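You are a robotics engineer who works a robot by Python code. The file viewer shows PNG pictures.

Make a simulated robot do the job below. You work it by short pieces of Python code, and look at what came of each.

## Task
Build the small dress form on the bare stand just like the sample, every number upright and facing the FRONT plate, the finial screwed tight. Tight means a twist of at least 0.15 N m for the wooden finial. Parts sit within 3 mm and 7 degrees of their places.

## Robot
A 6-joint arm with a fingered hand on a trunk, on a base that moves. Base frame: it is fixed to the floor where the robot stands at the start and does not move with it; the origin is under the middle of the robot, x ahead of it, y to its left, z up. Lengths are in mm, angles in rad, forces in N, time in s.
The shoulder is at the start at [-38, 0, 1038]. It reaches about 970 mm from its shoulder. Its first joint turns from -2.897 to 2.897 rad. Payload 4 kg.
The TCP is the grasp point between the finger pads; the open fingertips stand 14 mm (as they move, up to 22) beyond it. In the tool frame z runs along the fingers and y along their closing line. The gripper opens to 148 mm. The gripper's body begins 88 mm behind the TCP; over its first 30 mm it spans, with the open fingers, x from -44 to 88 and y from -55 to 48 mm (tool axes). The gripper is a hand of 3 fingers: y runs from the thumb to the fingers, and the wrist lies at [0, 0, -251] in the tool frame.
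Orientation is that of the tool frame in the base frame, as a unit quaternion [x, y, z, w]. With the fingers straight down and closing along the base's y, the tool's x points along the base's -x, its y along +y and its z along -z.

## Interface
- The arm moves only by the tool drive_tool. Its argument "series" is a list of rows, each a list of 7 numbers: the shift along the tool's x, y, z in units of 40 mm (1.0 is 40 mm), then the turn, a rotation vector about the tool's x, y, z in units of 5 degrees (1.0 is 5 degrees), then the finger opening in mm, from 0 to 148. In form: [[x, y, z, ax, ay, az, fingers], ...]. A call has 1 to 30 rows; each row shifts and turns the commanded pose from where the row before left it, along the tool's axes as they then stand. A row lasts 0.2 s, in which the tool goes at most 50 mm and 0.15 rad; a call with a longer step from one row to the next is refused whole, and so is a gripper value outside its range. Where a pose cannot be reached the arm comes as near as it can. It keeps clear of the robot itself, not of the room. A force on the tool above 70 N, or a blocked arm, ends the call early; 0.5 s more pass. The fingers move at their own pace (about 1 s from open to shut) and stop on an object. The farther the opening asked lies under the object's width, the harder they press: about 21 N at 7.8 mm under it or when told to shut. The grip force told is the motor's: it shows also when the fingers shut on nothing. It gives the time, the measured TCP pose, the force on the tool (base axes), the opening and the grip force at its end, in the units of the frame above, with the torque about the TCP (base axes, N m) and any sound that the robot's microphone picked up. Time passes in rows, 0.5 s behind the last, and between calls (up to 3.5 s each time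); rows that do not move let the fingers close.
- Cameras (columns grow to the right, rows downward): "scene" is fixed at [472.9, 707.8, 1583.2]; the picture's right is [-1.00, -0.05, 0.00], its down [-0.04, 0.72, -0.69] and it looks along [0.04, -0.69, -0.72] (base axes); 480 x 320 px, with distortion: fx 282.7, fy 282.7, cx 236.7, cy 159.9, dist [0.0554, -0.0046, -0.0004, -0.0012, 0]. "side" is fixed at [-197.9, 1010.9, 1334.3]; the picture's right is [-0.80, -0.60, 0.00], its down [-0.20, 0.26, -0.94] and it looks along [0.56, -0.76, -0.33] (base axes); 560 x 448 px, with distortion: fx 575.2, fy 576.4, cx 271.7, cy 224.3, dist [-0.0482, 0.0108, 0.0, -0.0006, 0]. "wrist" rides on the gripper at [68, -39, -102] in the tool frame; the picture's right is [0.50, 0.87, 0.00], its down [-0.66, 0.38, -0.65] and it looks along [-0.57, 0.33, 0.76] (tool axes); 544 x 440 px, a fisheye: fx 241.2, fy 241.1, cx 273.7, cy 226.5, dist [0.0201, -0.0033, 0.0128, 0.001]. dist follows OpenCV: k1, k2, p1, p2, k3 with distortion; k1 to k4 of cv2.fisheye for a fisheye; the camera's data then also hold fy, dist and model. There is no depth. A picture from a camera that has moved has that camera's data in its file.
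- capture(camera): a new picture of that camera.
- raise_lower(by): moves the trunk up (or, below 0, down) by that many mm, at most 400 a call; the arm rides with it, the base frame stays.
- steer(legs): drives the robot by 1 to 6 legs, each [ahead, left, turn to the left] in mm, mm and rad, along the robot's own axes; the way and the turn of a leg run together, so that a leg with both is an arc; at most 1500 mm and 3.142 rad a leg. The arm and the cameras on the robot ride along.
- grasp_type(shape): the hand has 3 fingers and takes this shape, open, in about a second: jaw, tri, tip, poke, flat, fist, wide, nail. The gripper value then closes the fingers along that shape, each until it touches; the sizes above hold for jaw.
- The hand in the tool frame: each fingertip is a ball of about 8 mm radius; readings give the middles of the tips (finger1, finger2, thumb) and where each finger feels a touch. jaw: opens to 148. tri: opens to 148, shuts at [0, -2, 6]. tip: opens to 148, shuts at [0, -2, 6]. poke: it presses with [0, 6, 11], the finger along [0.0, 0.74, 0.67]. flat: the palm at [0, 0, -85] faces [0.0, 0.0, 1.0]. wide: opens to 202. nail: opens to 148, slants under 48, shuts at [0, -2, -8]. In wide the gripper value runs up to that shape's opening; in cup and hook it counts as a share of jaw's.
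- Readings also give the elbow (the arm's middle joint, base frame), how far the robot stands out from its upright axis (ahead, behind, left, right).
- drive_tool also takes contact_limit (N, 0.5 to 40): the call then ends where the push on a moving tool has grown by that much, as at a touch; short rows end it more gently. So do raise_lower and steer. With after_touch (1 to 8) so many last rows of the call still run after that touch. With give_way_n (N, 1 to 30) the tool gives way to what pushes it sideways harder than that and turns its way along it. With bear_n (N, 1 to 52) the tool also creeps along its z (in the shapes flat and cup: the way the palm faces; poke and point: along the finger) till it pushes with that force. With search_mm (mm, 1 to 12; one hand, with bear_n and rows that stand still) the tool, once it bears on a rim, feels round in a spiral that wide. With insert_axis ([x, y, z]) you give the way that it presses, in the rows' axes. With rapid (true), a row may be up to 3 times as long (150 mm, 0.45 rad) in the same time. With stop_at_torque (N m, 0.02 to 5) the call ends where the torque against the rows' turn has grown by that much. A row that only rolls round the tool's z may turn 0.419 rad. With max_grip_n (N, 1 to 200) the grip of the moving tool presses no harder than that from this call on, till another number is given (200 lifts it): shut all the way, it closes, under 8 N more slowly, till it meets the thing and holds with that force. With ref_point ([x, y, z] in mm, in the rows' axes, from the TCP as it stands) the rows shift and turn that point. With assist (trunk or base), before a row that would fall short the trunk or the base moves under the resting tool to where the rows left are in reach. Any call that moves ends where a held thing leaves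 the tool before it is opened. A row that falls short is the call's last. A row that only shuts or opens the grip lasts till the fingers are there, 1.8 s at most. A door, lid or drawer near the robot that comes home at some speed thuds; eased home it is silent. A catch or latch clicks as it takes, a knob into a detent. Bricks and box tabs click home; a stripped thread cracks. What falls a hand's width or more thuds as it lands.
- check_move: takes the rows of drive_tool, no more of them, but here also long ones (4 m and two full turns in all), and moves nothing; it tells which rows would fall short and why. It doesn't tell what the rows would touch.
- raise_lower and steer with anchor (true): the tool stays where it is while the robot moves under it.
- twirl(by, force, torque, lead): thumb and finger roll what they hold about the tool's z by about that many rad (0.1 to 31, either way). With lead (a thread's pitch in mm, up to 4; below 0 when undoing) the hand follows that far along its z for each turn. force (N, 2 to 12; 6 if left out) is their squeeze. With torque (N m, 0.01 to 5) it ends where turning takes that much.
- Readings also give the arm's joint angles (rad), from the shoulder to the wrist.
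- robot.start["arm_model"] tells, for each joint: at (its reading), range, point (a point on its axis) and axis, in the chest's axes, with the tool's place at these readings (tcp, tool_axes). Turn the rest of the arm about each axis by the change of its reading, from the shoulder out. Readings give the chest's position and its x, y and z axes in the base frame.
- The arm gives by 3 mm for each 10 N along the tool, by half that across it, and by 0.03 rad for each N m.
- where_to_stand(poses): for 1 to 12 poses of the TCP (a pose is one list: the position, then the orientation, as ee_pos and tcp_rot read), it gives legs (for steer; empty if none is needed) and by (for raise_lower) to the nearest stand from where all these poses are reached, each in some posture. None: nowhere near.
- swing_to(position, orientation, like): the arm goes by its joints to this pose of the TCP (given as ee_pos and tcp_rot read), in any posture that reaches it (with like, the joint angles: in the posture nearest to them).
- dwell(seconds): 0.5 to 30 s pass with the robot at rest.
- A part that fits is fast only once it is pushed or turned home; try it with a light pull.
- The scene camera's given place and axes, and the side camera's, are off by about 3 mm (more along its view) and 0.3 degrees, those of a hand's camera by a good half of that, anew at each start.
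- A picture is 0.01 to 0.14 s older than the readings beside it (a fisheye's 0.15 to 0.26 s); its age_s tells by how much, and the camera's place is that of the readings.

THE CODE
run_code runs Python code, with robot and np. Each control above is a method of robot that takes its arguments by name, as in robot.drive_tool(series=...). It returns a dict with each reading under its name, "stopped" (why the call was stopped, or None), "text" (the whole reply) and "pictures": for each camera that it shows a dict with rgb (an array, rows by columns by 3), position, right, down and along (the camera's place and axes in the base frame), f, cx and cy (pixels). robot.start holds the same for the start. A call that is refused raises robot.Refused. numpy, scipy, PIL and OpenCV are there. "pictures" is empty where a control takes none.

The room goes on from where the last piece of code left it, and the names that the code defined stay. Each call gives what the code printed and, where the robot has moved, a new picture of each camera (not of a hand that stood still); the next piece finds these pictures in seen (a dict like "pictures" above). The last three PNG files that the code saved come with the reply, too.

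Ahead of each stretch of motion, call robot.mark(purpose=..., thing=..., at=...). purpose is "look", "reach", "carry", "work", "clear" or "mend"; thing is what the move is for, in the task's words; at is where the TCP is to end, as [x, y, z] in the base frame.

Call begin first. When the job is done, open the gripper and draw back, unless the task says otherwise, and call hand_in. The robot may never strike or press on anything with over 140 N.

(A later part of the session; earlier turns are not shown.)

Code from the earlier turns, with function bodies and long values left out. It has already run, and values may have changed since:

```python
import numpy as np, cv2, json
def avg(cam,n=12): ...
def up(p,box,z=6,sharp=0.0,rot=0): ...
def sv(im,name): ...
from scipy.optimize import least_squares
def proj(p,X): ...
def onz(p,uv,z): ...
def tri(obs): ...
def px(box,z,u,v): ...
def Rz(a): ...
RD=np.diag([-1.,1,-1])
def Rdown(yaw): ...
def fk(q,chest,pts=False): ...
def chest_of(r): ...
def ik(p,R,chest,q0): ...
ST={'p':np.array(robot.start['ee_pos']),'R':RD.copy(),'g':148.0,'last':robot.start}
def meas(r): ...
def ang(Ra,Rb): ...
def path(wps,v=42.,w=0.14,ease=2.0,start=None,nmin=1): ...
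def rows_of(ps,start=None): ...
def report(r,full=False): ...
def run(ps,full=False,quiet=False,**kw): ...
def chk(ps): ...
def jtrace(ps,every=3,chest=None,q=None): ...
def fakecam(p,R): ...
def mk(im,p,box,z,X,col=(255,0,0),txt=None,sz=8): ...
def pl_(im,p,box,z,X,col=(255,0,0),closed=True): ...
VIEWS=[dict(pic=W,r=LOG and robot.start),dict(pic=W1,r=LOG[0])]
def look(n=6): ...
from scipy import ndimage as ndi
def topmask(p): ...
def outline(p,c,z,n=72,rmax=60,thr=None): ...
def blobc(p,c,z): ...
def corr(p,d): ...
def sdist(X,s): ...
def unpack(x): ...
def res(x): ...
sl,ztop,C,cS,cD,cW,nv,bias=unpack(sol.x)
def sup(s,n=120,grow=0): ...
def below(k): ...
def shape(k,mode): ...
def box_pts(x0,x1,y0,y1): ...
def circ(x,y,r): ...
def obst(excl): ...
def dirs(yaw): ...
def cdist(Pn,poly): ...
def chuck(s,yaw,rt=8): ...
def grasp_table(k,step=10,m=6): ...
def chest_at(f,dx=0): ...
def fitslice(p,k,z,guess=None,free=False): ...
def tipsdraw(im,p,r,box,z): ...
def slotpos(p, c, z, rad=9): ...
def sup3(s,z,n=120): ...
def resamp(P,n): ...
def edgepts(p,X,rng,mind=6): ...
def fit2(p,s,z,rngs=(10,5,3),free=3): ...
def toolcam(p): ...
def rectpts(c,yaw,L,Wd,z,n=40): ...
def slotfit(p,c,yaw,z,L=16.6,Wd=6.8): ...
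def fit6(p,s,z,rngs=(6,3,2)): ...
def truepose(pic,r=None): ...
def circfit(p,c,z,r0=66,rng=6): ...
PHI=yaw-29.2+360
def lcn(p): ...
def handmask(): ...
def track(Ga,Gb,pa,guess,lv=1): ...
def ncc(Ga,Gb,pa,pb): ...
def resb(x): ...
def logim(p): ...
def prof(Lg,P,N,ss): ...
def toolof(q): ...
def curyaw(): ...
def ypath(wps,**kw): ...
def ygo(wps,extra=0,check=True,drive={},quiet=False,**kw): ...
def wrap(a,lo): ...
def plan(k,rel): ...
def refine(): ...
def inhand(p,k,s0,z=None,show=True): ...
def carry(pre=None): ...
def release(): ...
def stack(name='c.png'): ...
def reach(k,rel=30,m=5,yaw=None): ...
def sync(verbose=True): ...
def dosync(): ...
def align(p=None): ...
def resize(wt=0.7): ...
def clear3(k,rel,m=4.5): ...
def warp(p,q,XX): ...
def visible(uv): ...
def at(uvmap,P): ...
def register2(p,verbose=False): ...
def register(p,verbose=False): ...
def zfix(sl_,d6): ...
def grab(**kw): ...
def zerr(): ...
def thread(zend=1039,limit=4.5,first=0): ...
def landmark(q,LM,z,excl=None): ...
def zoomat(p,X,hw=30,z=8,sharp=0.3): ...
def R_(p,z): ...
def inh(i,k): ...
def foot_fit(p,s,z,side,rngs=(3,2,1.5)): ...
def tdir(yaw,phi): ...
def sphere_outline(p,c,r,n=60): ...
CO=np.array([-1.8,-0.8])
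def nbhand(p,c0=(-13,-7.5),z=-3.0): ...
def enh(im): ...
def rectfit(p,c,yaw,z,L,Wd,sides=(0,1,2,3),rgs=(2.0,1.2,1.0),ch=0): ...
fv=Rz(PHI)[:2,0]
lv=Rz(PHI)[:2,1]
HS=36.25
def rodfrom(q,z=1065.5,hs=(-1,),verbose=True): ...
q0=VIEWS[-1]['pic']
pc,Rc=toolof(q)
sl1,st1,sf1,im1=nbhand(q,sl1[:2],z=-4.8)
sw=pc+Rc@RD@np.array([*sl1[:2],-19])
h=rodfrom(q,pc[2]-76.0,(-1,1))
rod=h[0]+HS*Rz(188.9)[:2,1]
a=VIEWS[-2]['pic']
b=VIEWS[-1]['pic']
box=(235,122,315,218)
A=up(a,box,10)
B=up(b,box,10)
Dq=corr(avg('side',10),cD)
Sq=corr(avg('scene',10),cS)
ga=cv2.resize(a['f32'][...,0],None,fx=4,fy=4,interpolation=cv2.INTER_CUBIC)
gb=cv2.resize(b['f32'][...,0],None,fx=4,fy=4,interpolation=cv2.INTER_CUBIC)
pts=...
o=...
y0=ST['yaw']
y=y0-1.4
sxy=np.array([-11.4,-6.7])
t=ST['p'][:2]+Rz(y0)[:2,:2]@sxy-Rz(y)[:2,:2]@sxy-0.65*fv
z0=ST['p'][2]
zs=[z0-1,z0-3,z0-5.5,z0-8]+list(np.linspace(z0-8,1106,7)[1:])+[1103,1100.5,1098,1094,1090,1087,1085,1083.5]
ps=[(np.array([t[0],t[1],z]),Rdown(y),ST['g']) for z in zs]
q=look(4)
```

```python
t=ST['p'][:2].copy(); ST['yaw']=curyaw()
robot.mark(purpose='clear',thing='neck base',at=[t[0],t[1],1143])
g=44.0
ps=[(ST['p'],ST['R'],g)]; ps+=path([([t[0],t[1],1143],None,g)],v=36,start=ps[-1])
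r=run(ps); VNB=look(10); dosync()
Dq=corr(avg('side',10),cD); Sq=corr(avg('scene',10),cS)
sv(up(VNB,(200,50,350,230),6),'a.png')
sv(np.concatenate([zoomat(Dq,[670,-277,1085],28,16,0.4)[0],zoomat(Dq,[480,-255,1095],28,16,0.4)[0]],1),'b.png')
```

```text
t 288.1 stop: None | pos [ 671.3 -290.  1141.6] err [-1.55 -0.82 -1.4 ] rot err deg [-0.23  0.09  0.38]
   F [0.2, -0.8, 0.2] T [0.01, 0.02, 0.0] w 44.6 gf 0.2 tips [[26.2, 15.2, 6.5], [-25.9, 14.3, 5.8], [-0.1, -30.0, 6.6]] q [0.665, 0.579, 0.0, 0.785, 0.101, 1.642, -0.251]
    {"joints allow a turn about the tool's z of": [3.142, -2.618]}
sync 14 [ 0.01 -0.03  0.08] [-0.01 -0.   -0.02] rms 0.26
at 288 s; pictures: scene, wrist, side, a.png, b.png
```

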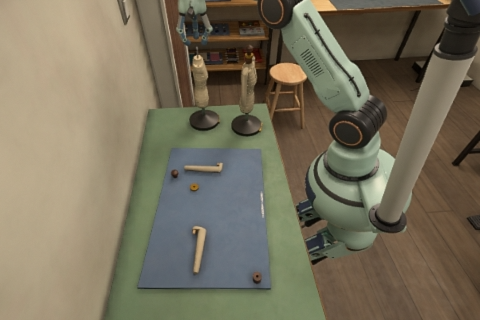

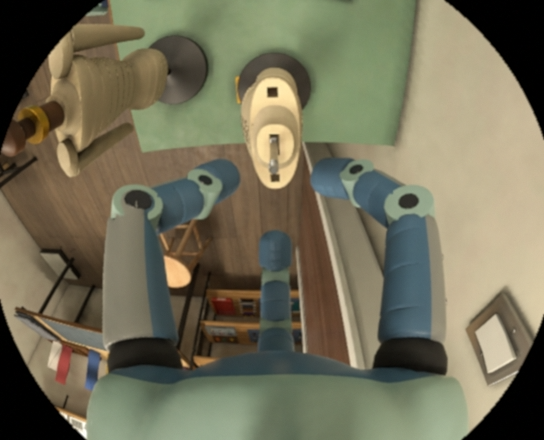

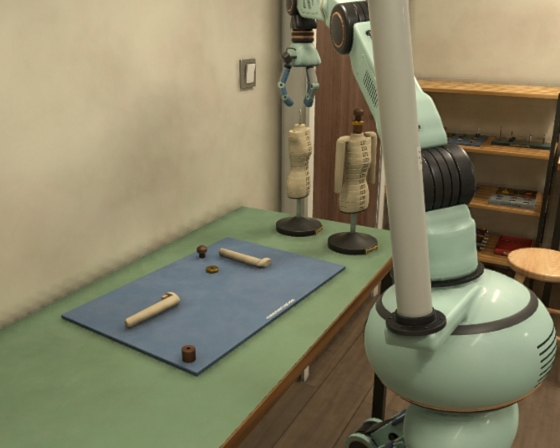

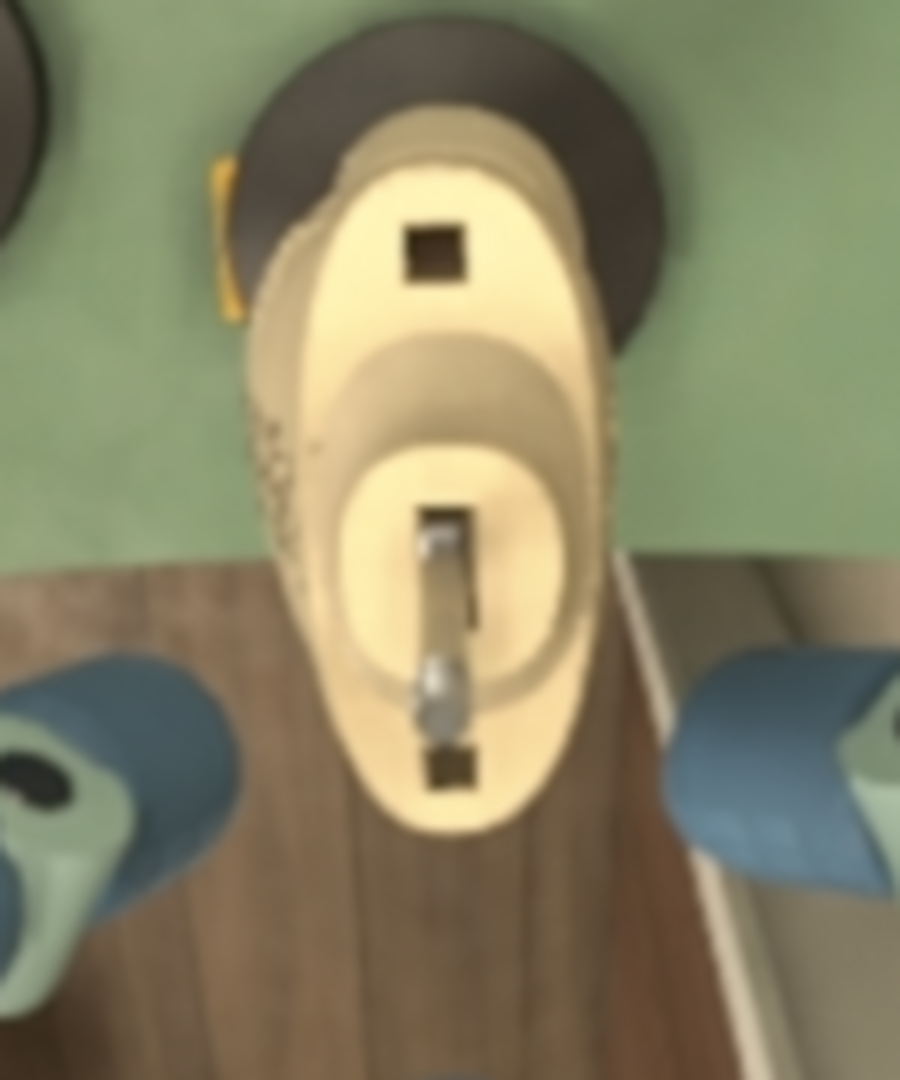

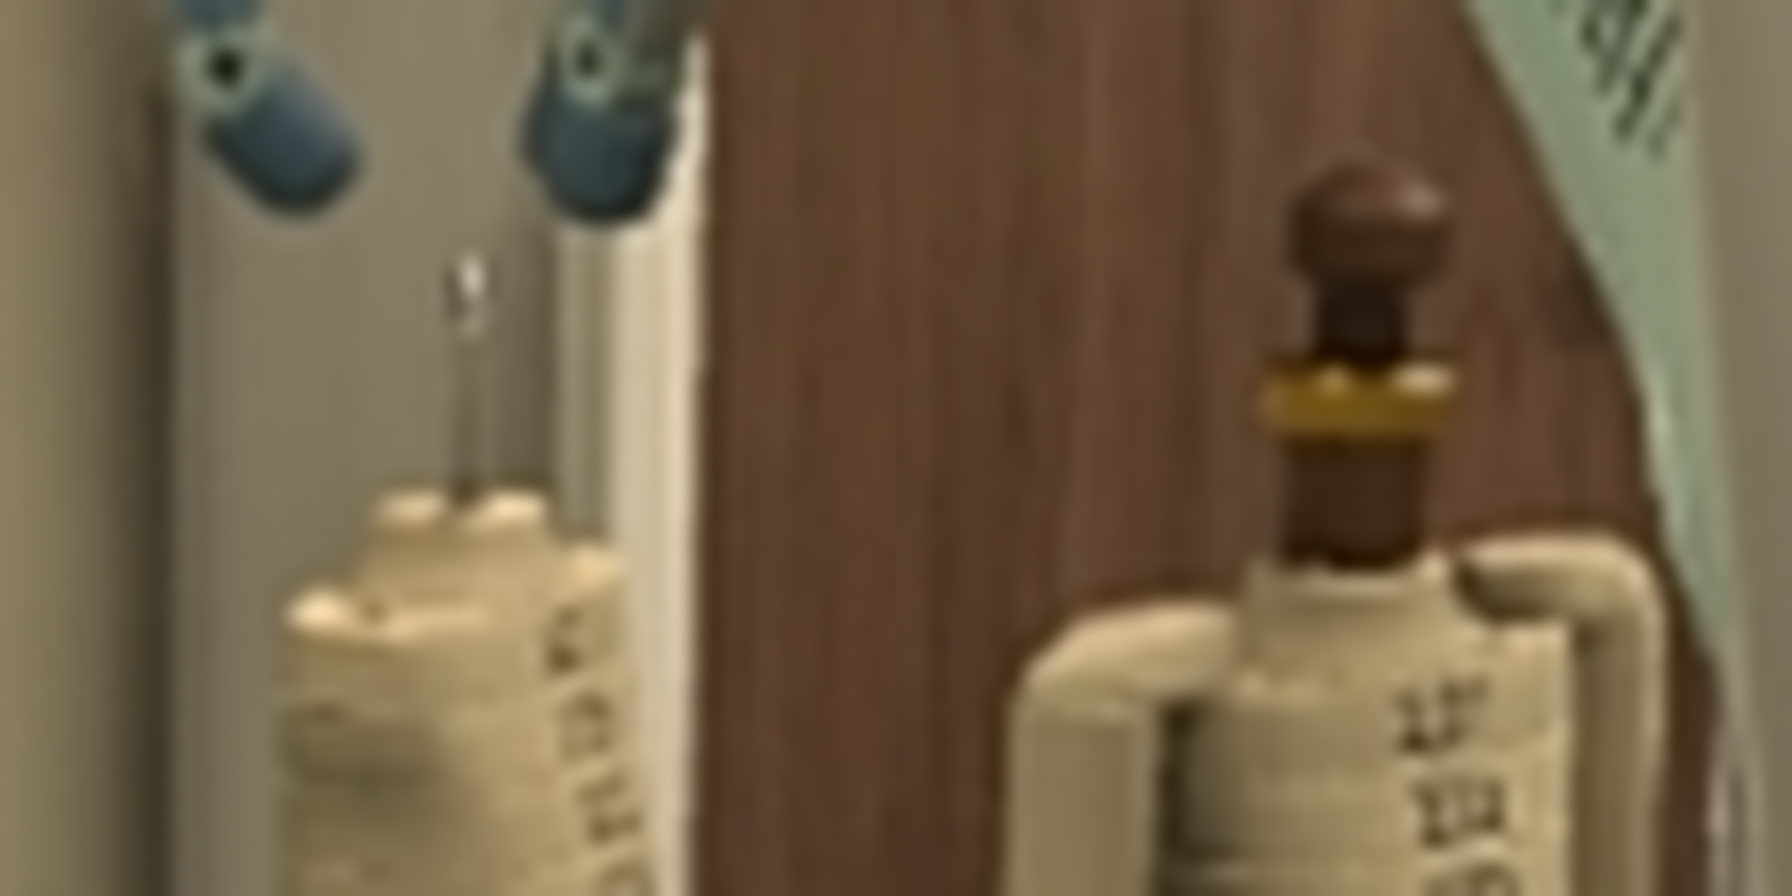

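```python
def bestviews(X,maxd=330,n=6):
    L=[]
    for i,v in enumerate(VIEWS):
        p=v['pic']; d=np.linalg.norm(p['position']-X); uv=proj(p,np.array(X,float))
        if d<maxd and 20<uv[0]<524 and 20<uv[1]<345 and visible(uv[None])[0]: L.append((round(d),i))
    return sorted(L)[:n]
def zoomat(p,X,hw=30,z=8,sharp=0.3):
    uv=proj(p,np.array(X,float)); b=(int(uv[0])-hw,int(uv[1])-hw,int(uv[0])+hw,int(uv[1])+hw)
    f=p['f32'] if 'f32' in p else p['rgb'].astype(np.float32)
    pad=np.pad(f,((200,200),(200,200),(0,0)))
    return up({'f32':pad},tuple(v+200 for v in b),z,sharp),b
for nm,X,fn in (('neck',[431,409,800],'a.png'),('collar',[652,107,793],'b.png'),('finial',[728,58,805],'c.png')):
    bv=bestviews(np.array(X,float),n=8); print(nm,[(d,i,VIEWS[i]['pic']['position'].round().tolist()) for d,i in bv])
    ims=[zoomat(VIEWS[i]['pic'],X,36,6)[0] for d,i in bv]
    while len(ims)<8: ims.append(np.zeros_like(ims[0]))
    sv(np.concatenate([np.concatenate(ims[:4],1),np.concatenate(ims[4:],1)],0),fn)
```

```text
neck [(109, 57, [435.0, 392.0, 907.0]), (132, 56, [433.0, 389.0, 930.0]), (222, 36, [408.0, 216.0, 907.0]), (234, 35, [407.0, 216.0, 929.0])]
collar [(125, 24, [603.0, 99.0, 908.0]), (146, 23, [604.0, 102.0, 930.0]), (185, 47, [634.0, 230.0, 930.0]), (199, 32, [489.0, 104.0, 907.0])]
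finial [(174, 52, [725.0, 199.0, 908.0]), (182, 23, [604.0, 102.0, 930.0]), (263, 32, [489.0, 104.0, 907.0]), (273, 31, [490.0, 103.0, 931.0])]
at 288 s; pictures: a.png, b.png, c.png
```

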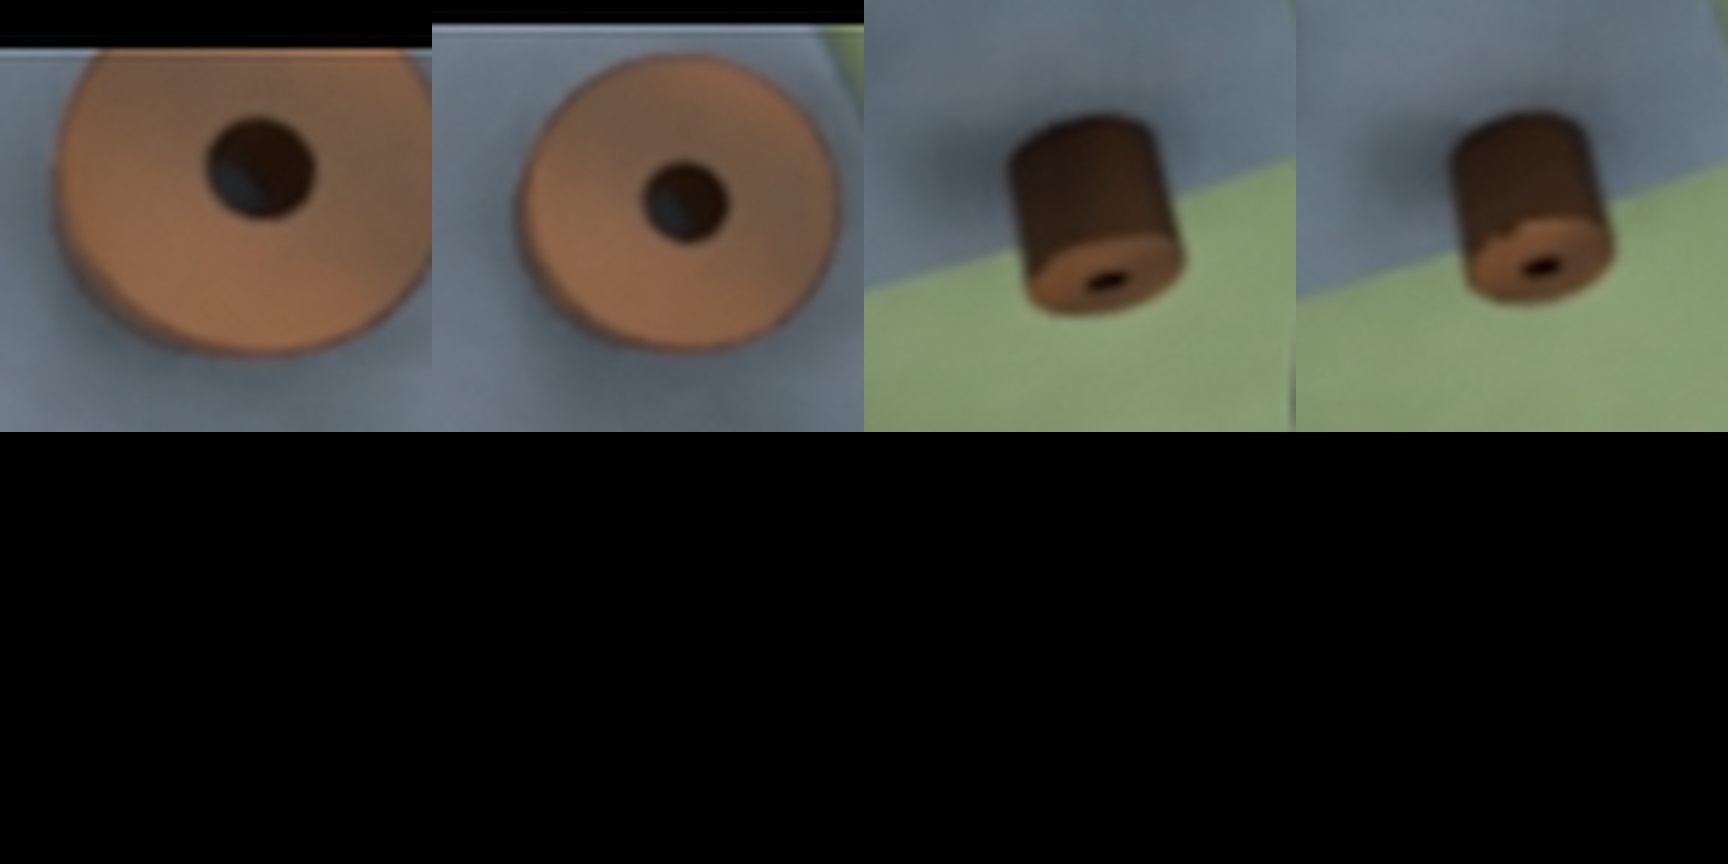

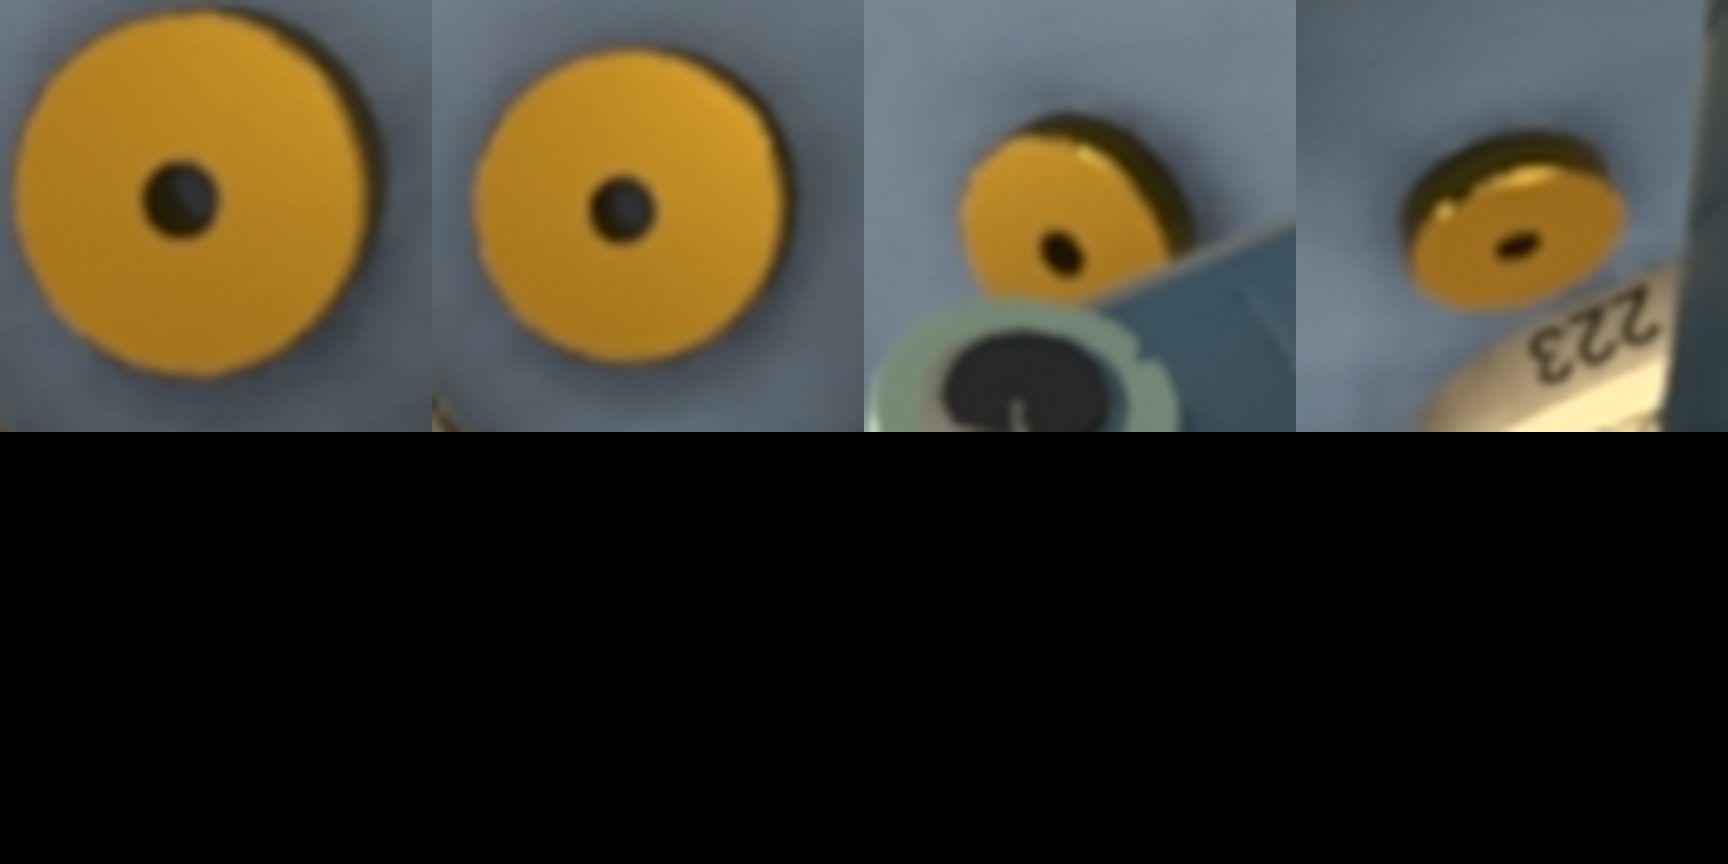

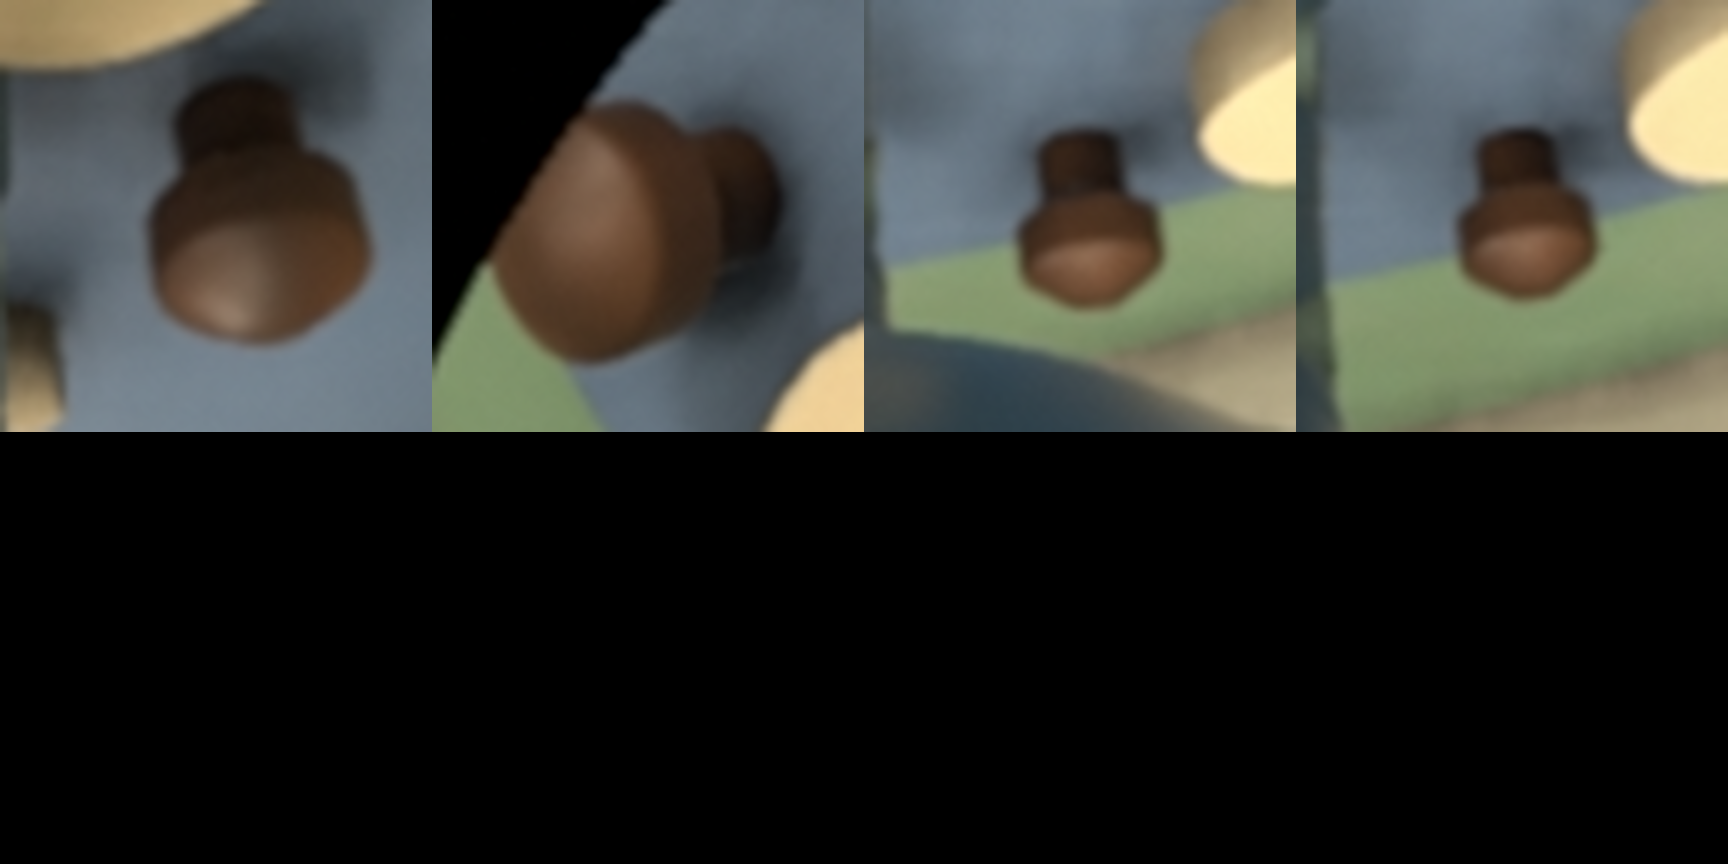

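```python
def c3(c,r,z,n=90): t=np.linspace(0,2*np.pi,n,endpoint=False); return np.stack([c[0]+r*np.cos(t),c[1]+r*np.sin(t),np.full(n,z)],-1)
def circfit(p,c,r,z,sign,feat,rngs=(4,2,1.5),sel=None,fixr=False):
    """circle on the plane z; sign=+1: feature rises outward"""
    x=np.array([c[0],c[1],r],float); img=feat(p['f32'])
    for rg in rngs:
        X=c3(x,x[2],z); uv=proj(p,X); un=proj(p,c3(x,x[2]+.3,z))-uv; t=np.roll(uv,-1,0)-np.roll(uv,1,0); n=np.stack([t[:,1],-t[:,0]],-1); n/=np.linalg.norm(n,axis=1,keepdims=True); n*=np.sign((n*un).sum(1))[:,None]
        ss=np.arange(-rg-2,rg+2.01,.1); Q=uv[:,None]+n[:,None]*ss[None,:,None]
        g=sign*ndi.gaussian_filter1d(ndi.map_coordinates(img,[Q[...,1],Q[...,0]],order=3),4,axis=1,order=1)[:,20:-20]
        j=g.argmax(1); ok=(j>0)&(j<g.shape[1]-1)&(uv[:,1]>2)&(g.max(1)>0.2*np.median(g.max(1)))
        if sel is not None: ok&=sel(X,x,uv)
        o=(uv+n*ss[20:-20][j][:,None])[ok]; Xo=onz(p,o,z)[:,:2]
        so=least_squares(lambda v:np.linalg.norm(Xo-v[:2],axis=1)-(r if fixr else v[2]),x,loss='cauchy',f_scale=.15); x=so.x
    return x,round(float(np.median(np.abs(so.fun))),2),o
RED=lambda f:f[...,0]; RB=lambda f:f[...,0]-f[...,2]
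def pick(i,X,u,v,hw=36,z=6): p=VIEWS[i]['pic']; b=zoomat(p,X,hw,z)[1]; return p,px(b,z,u,v)
X=[431,409,800]; print('neck hole',tri([pick(57,X,261,168),pick(56,X,685-432,202),pick(36,X,1107-864,280),pick(35,X,1541-1296,267)]))
X=[652,107,793]; print('collar hole',tri([pick(24,X,180,200),pick(23,X,622-432,210),pick(47,X,1061-864,254),pick(32,X,1518-1296,245)]))
for i in (57,56):
    p,uv=pick(i,[431,409,800],*((261,168) if i==57 else (253,202))); c=onz(p,uv,810)
    print(i,circfit(p,c,3.3,810,1,RED)[:2],circfit(p,c,11.5,810,-1,RB)[:2])
for i in (24,23):
    p,uv=pick(i,[652,107,793],*((180,200) if i==24 else (190,210))); c=onz(p,uv,795.5)
    print(i,circfit(p,c,3.3,795.5,1,RED)[:2],circfit(p,c,14.5,795.5,-1,RB)[:2])
```

```text
neck hole (array([429.77, 410.94, 808.8 ]), [array([-0.16,  2.22]), array([-0.04, -1.66]), array([ 0.25, -0.62]), array([-0.18,  0.66])])
collar hole (array([652.94, 104.85, 796.5 ]), [array([0.51, 2.26]), array([ 0.85, -0.  ]), array([ 0.4, -0.3]), array([-1.76,  0.96])])
57 (array([429.11, 411.07,   3.27]), 0.0) (array([429.1 , 410.88,  12.02]), 0.04)
56 (array([430.56, 410.41,   3.18]), 0.0) (array([430.57, 410.21,  11.86]), 0.09)
24 (array([653.16, 103.78,   3.17]), 0.05) (array([652.88, 103.78,  14.96]), 0.06)
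23 (array([653.77, 104.67,   3.15]), 0.05) (array([653.52, 104.65,  14.99]), 0.06)
at 288 s; pictures: none, as the robot has not moved
```

```python
def toolxy(c,yaw): return np.array(c[:2],float)-Rz(yaw)[:2,:2]@CO
yw=-70.; c=toolxy([429.8,410.7],yw); y0=ST['yaw']; a=np.array([660,-190.]); mid=np.array([570,150.])
robot.mark(purpose='reach',thing='neck',at=[c[0],c[1],806.5])
wps=[([*a,1138],y0+0.1*(yw-y0),None),([*mid,1000],y0+0.6*(yw-y0),40),([*c,862],yw-0.03*(yw-y0),40),([*c,832],yw,40)]
ps,_=ypath(wps,w=8.4); jtrace(ps,4)
r=ygo(wps,extra=1,w=8.4); dosync()
p=look(6); PNK=p; sv(up(p,(190,100,370,280),6),'a.png')
```

```text
0 [ 671.1  -272.84 1142.89] [ 0.65  0.53  0.88  0.1   1.6  -0.24] 0.0
4 [ 646.14 -115.95 1123.82] [ 0.4   0.2   1.43  0.07  1.36 -0.15] 0.0
8 [ 609.12   31.29 1060.79] [0.08 0.05 1.81 0.01 1.11 0.01] 0.0
12 [561.2  172.13 990.57] [-0.3   0.06  2.03 -0.06  0.89  0.26] 0.0
16 [489.09 312.17 942.95] [-0.7   0.17  2.09 -0.16  0.76  0.62] 0.0
20 [431.17 409.28 848.47] [-0.93  0.44  2.05 -0.26  0.56  0.81] 0.0
21 [431.17 409.28 832.  ] [-0.93  0.48  2.05 -0.27  0.52  0.81] 0.0
t 292.9 stop: None | pos [431.6 409.  830.2] err [ 0.43 -0.28 -1.8 ] rot err deg [-0.03  0.16  0.04]
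   F [0.4, 0.1, -0.7] T [-0.05, 0.01, -0.04] w 39.7 gf 0.0 tips [[23.5, 13.6, 5.4], [-23.9, 14.3, 6.6], [-0.2, -27.5, 6.6]] q [-0.927, 0.485, 0.0, 2.047, -0.269, 0.525, 0.805]
    {"joints allow a turn about the tool's z of": [2.094, -3.84]}
sync 14 [ 0.31 -0.06 -0.73] [-0.06 -0.04 -0.02] rms 0.28
at 293 s; pictures: scene, wrist, side, a.png
```

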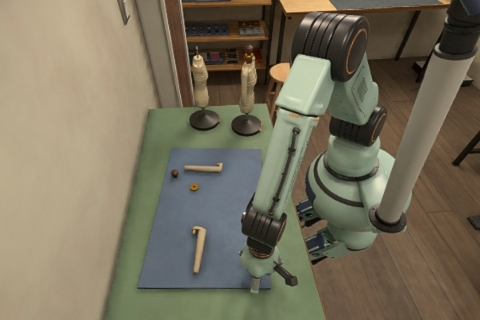

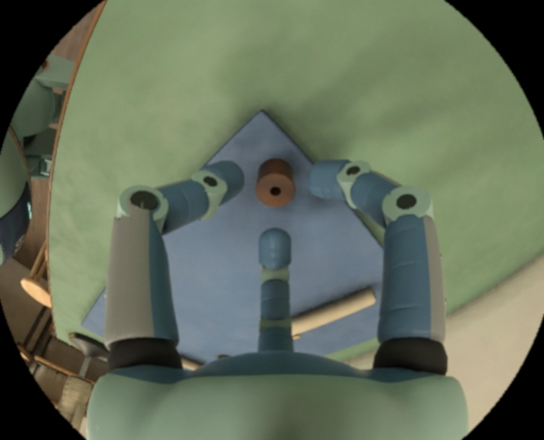

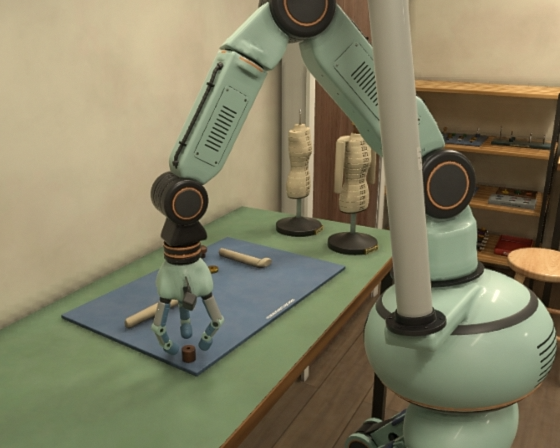

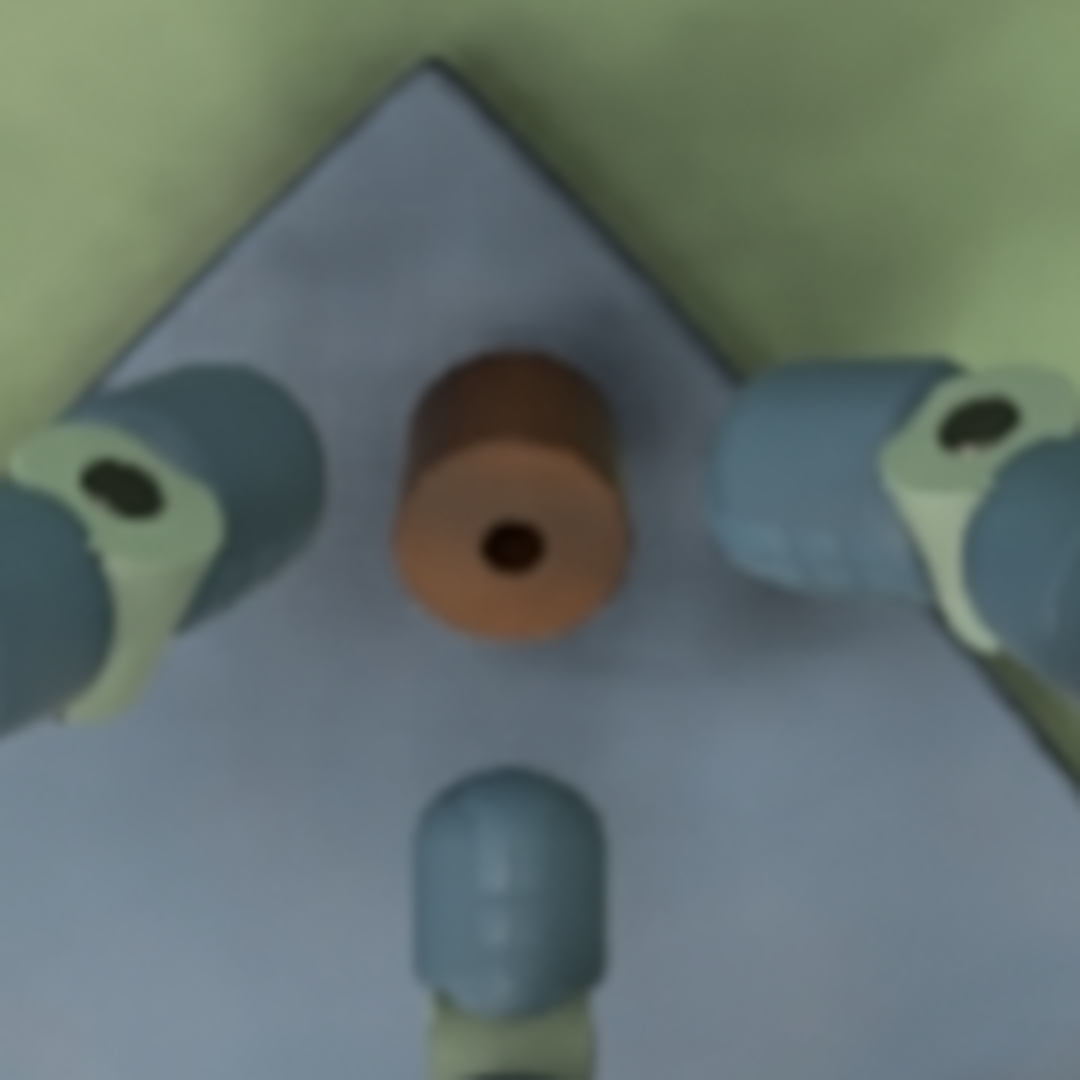

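```python
def nearsel(p,th=0.3):
    def f(X,x,uv):
        v=p['position'][:2]-x[:2]; v=v/np.linalg.norm(v); return ((X[:,:2]-x[:2])@v)/x[2]>th
    return f
def neckfit(p,z,c0=None,show=True,H=20.,R=12.):
    T=toolcam(p); c0=CO if c0 is None else c0
    h,e,o=circfit(T,c0,3.25,z,1,RED,(5,2,1.5)); t,e2,o2=circfit(T,h,R,z,-1,RB,(3,1.5)); 
    b,e3,o3=circfit(T,h,R,z-H,1,lambda f:f[...,2],(4,2,1.5),sel=nearsel(T,0.35),fixr=True)
    print('hole',h,e,'top',t,e2,'bottom',b[:2],e3)
    im=up(p,(220,130,330,240),8); 
    for c_,z_,col in ((h,z,(0,255,255)),(t,z,(255,0,0)),(b,z-H,(0,255,0))): pl_(im,T,(220,130),8,c3(c_,c_[2] if z_==z else R,z_),col)
    return h,t,b,im
zt=809-truepose(PNK)[0][2]; h,t_,b_,im=neckfit(PNK,zt); d=Rz(ST['yaw'])[:2,:2]@((h[:2]+t_[:2])/2-CO); print(zt,d)
assert np.linalg.norm(d)<3
c=ST['p'][:2]+d; yw=ST['yaw']
ps,y=ypath([([*c,820],yw,40),([*c,806.3],yw,40)],v=13)
ps+=[(ps[-1][0],ps[-1][1],float(x)) for x in (35.5,31,27,23.5,20,16.5,16.5,16.5)]
r=run(ps,max_grip_n=5)
p=look(6); PNKg=p; h,t_,b_,im2=neckfit(p,809-806.4); sv(np.concatenate([im,im2],1),'a.png')
```

```text
hole [-0.09  0.49  3.06] 0.06 top [-0.48  0.18 12.04] 0.08 bottom [-0.75  0.25] 0.07
-20.86416499523375 [ 1.58 -1.03]
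t 296.3 stop: None | pos [432.7 406.7 805.3] err [-0.36 -1.49 -1.  ] rot err deg [-0.03  0.16  0.04]
   F [-0.4, -0.5, -0.2] T [-0.03, -0.04, 0.01] w 22.2 gf 5.4 tips [[15.7, 9.6, 5.5], [-14.5, 9.4, 5.4], [1.0, -17.3, 4.8]] q [-0.913, 0.539, 0.0, 2.046, -0.293, 0.471, 0.82]
    {'mean force': [-0.14, -0.1, 0.01], 'touch': [[11.3, 4.9, 5.3], [-9.4, 6.0, 4.4], [1.0, -12.4, 5.7]], "joints allow a turn about the tool's z of": [2.094, -3.84]}
hole [0.11 0.63 3.23] 0.06 top [-0.2   0.52 12.42] 0.13 bottom [-1.23  0.03] 0.06
at 296 s; pictures: scene, wrist, side, a.png
```

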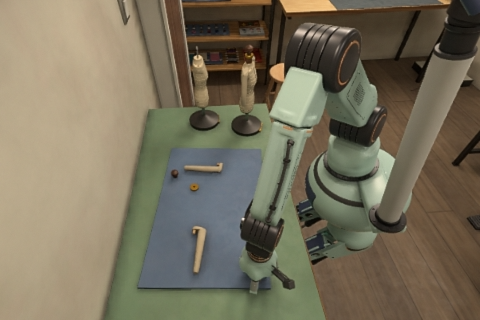

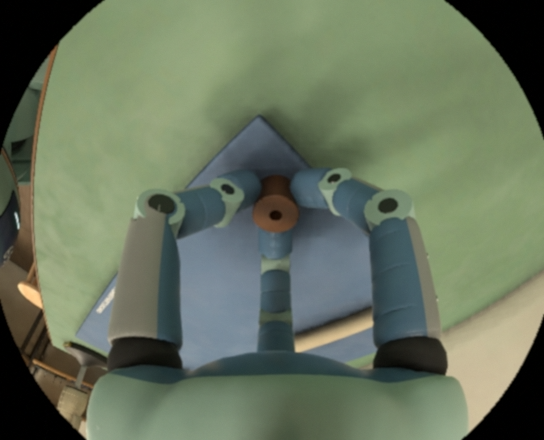

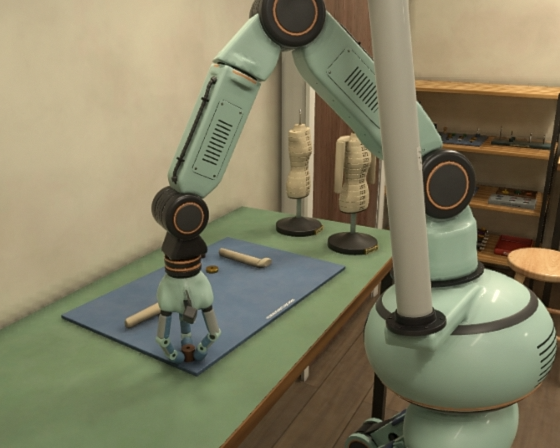

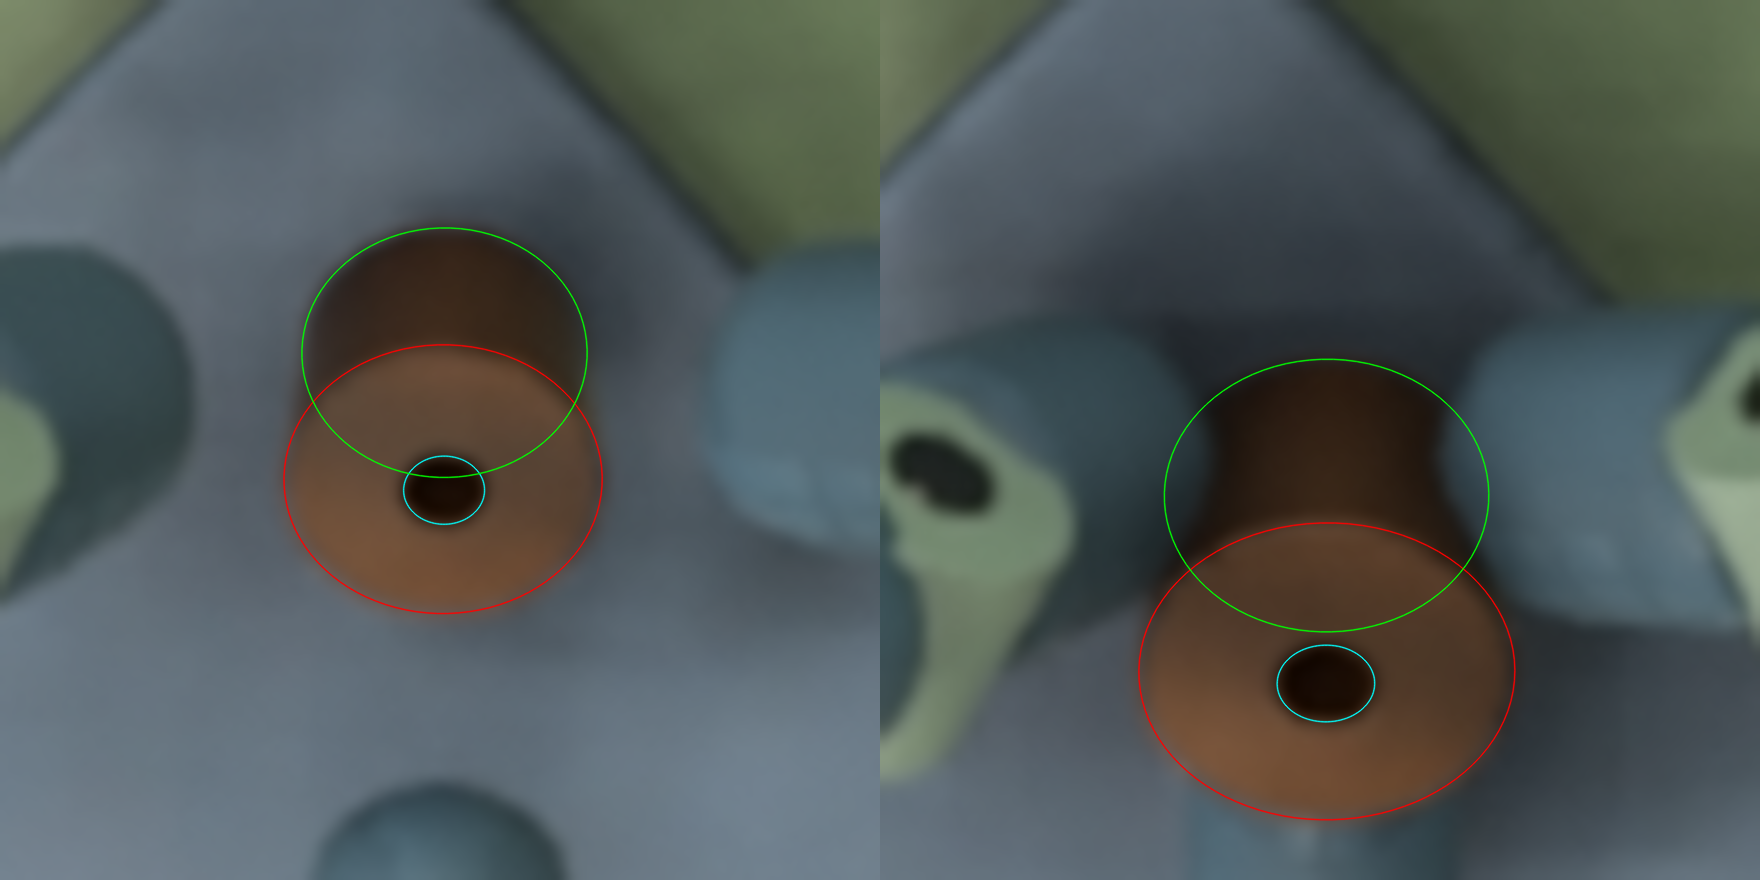

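```python
hn=np.array([-1.7,-0.35]); RODC=np.array([671.3,-276.4])
def carry2(name,hxy,zh,zend,y1=-113.,v=38,zpass=13,lift=35):
    y0=ST['yaw']; t=RODC-Rz(y1)[:2,:2]@hxy; p0=ST['p'].copy(); a=np.array([660,-190.]); mid=0.45*a+0.55*p0[:2]+([35,0] if p0[0]<500 else [0,0]); g=ST['g']
    robot.mark(purpose='carry',thing=name,at=[t[0],t[1],zend])
    ps,y=ypath([([p0[0],p0[1],p0[2]+lift],y0,g),([*mid,1000],y0+0.42*(y1-y0),g),([*a,zh],y0+0.85*(y1-y0),g),([*t,zh+zpass],y1,g),([*t,zh],y1,g)],v=v,ease=2.5)
    ps+=[ps[-1]]; print(len(ps),'rows')
    tx=robot.check_move(series=rows_of(ps[:30]))['text']; assert 'every row is in reach' in tx,tx
    r=run(ps); ST['yaw']=y; dosync(); return r
r=carry2('neck',hn,1142,1098)
p=look(8); h,t_,b_,im2=neckfit(p,5.3,H=22); sv(np.concatenate([im2,up(p,(220,70,330,180),8)],1),'a.png')
```

```text
26 rows
t 301.9 stop: None | pos [ 669.3 -279.5 1141.8] err [-1.66 -1.4  -0.2 ] rot err deg [0.29 0.19 0.16]
   F [-0.8, -1.2, -0.2] T [0.01, 0.01, -0.01] w 21.9 gf 4.9 tips [[15.7, 9.6, 5.5], [-15.5, 8.4, 5.3], [0.6, -17.1, 4.7]] q [0.653, 0.543, 0.0, 0.852, 0.105, 1.616, -0.241]
    {'touch': [[11.4, 5.1, 5.4], [-8.4, 6.4, 5.3], [1.5, -11.2, 5.0]], "joints allow a turn about the tool's z of": [3.142, -2.618]}
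sync 14 [ 0.3  -0.2  -0.75] [ 0.02 -0.04 -0.01] rms 0.26
hole [-1.94  0.03  3.11] 0.05 top [-2.03 -0.29 11.94] 0.17 bottom [-1.73  0.14] 0.06
at 302 s; pictures: scene, wrist, side, a.png
```

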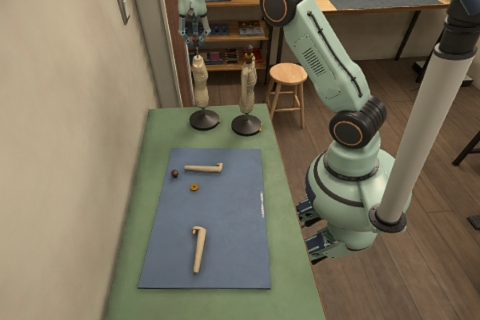

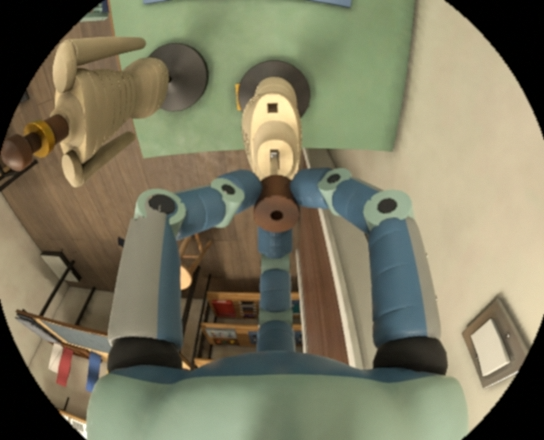

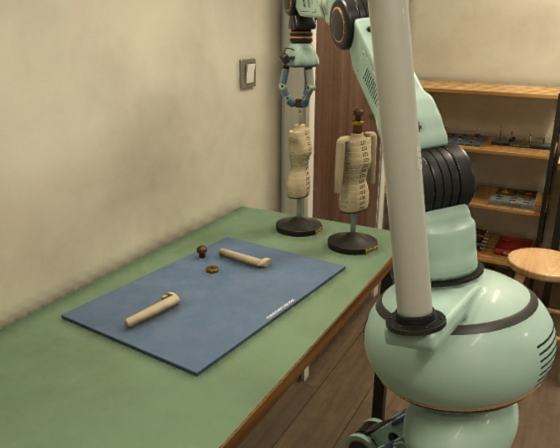

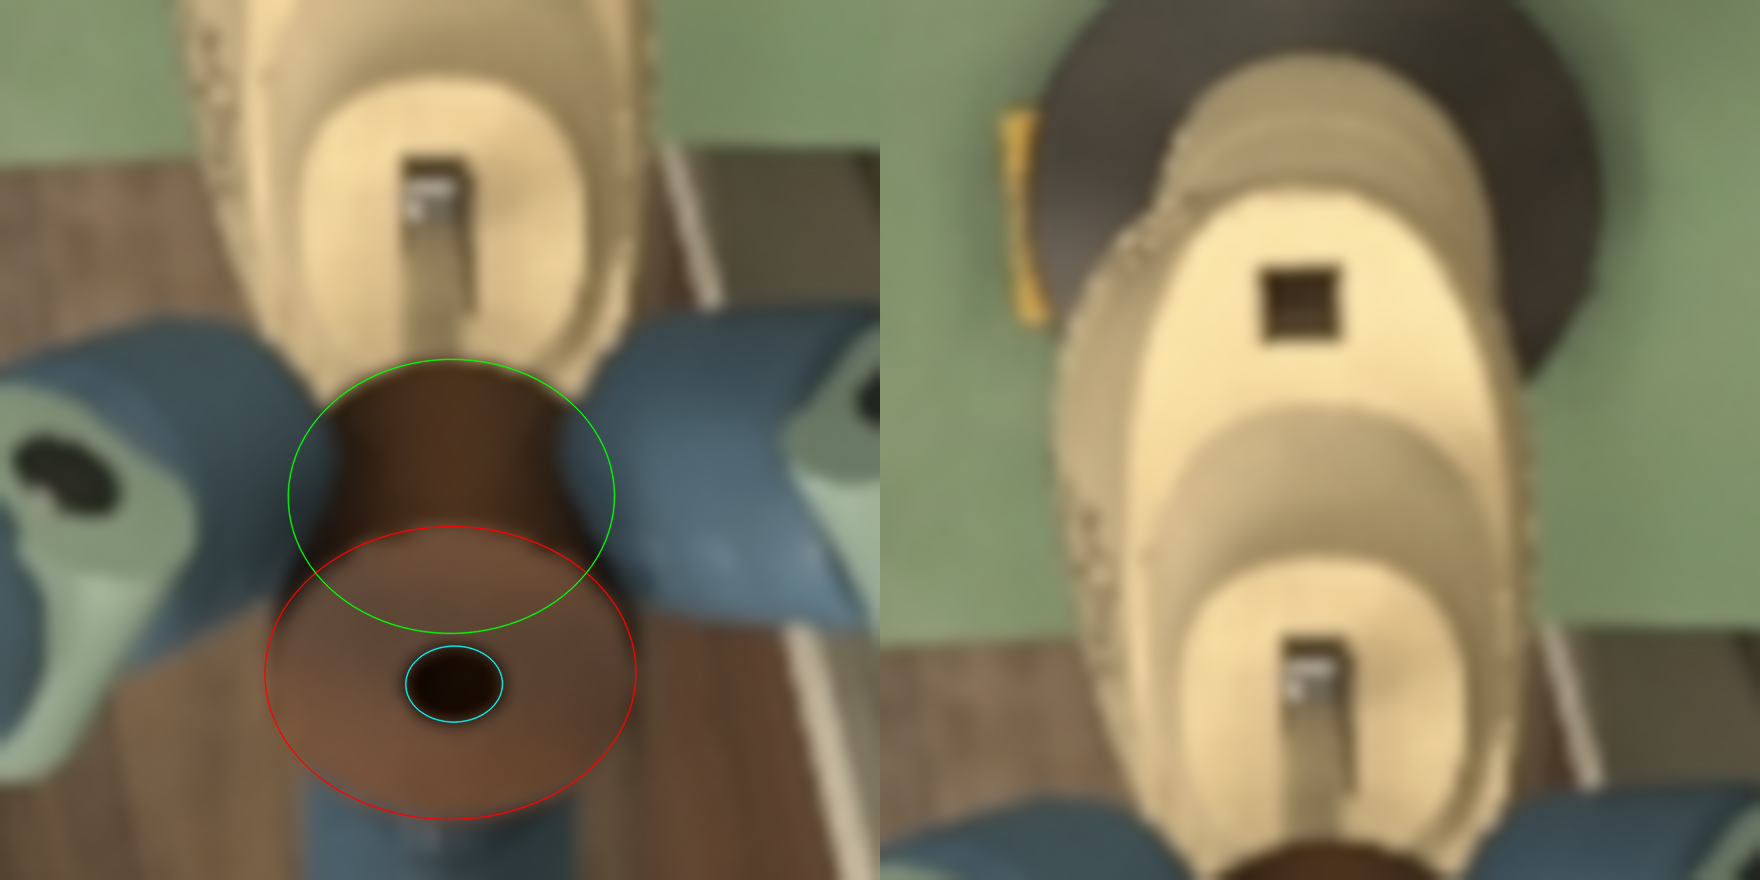

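```python
def holes(q,z,hs=(-1,1),c0=(670,-276)):
    out=[]
    for k in hs:
        c=np.array(c0)+k*HS*lv
        for it in range(3): c,w,l,e=rectfit(q,c,PHI,z,7.2,7.2,rgs=(3,1.5,1) if it==0 else (1,))
        out.append(np.r_[c,w,l])
    return np.array(out)
for z in (1064,1066,1068):
    H=holes(VNB,z); print(z,H.round(2).tolist(),'spacing',np.linalg.norm(H[0,:2]-H[1,:2]).round(2),'mid',H[:,:2].mean(0))
    print('   nb top',foot_fit(VNB,[*H[:,:2].mean(0),PHI,15.95,13.55,2.3],z+14.2,-0.75,(2,1.5,1))[0])
print(toolof(VNB)[0])
im,b=zoomat(VNB,[670,-276,1100],30,16,0.3)
H=holes(VNB,1066); m=H[:,:2].mean(0)
for z,r_ in ((1120,2),(1119,3),(1110,3),(1081,2.5)): pl_(im,VNB,b,16,c3(m,r_,z))
sv(np.concatenate([im,zoomat(VNB,[670,-276,1100],30,16,0.3)[0]],1),'a.png')
```

```text
1064 [[663.54, -241.59, 7.2, 7.2], [674.8, -313.29, 7.28, 6.96]] spacing 72.58 mid [ 669.17 -277.44]
   nb top [ 670.15 -277.57  188.7    16.04   13.55    2.3 ]
1066 [[663.51, -241.27, 7.12, 7.12], [674.63, -312.19, 7.2, 6.88]] spacing 71.78 mid [ 669.07 -276.73]
   nb top [ 670.06 -276.8   188.7    15.85   13.39    2.3 ]
1068 [[663.5, -240.95, 7.04, 7.04], [674.5, -311.07, 7.12, 6.8]] spacing 70.98 mid [ 669.   -276.01]
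   nb top [ 669.96 -276.02  188.7    15.66   13.23    2.3 ]
[ 671.75 -290.44 1142.05]
at 302 s; pictures: a.png
```

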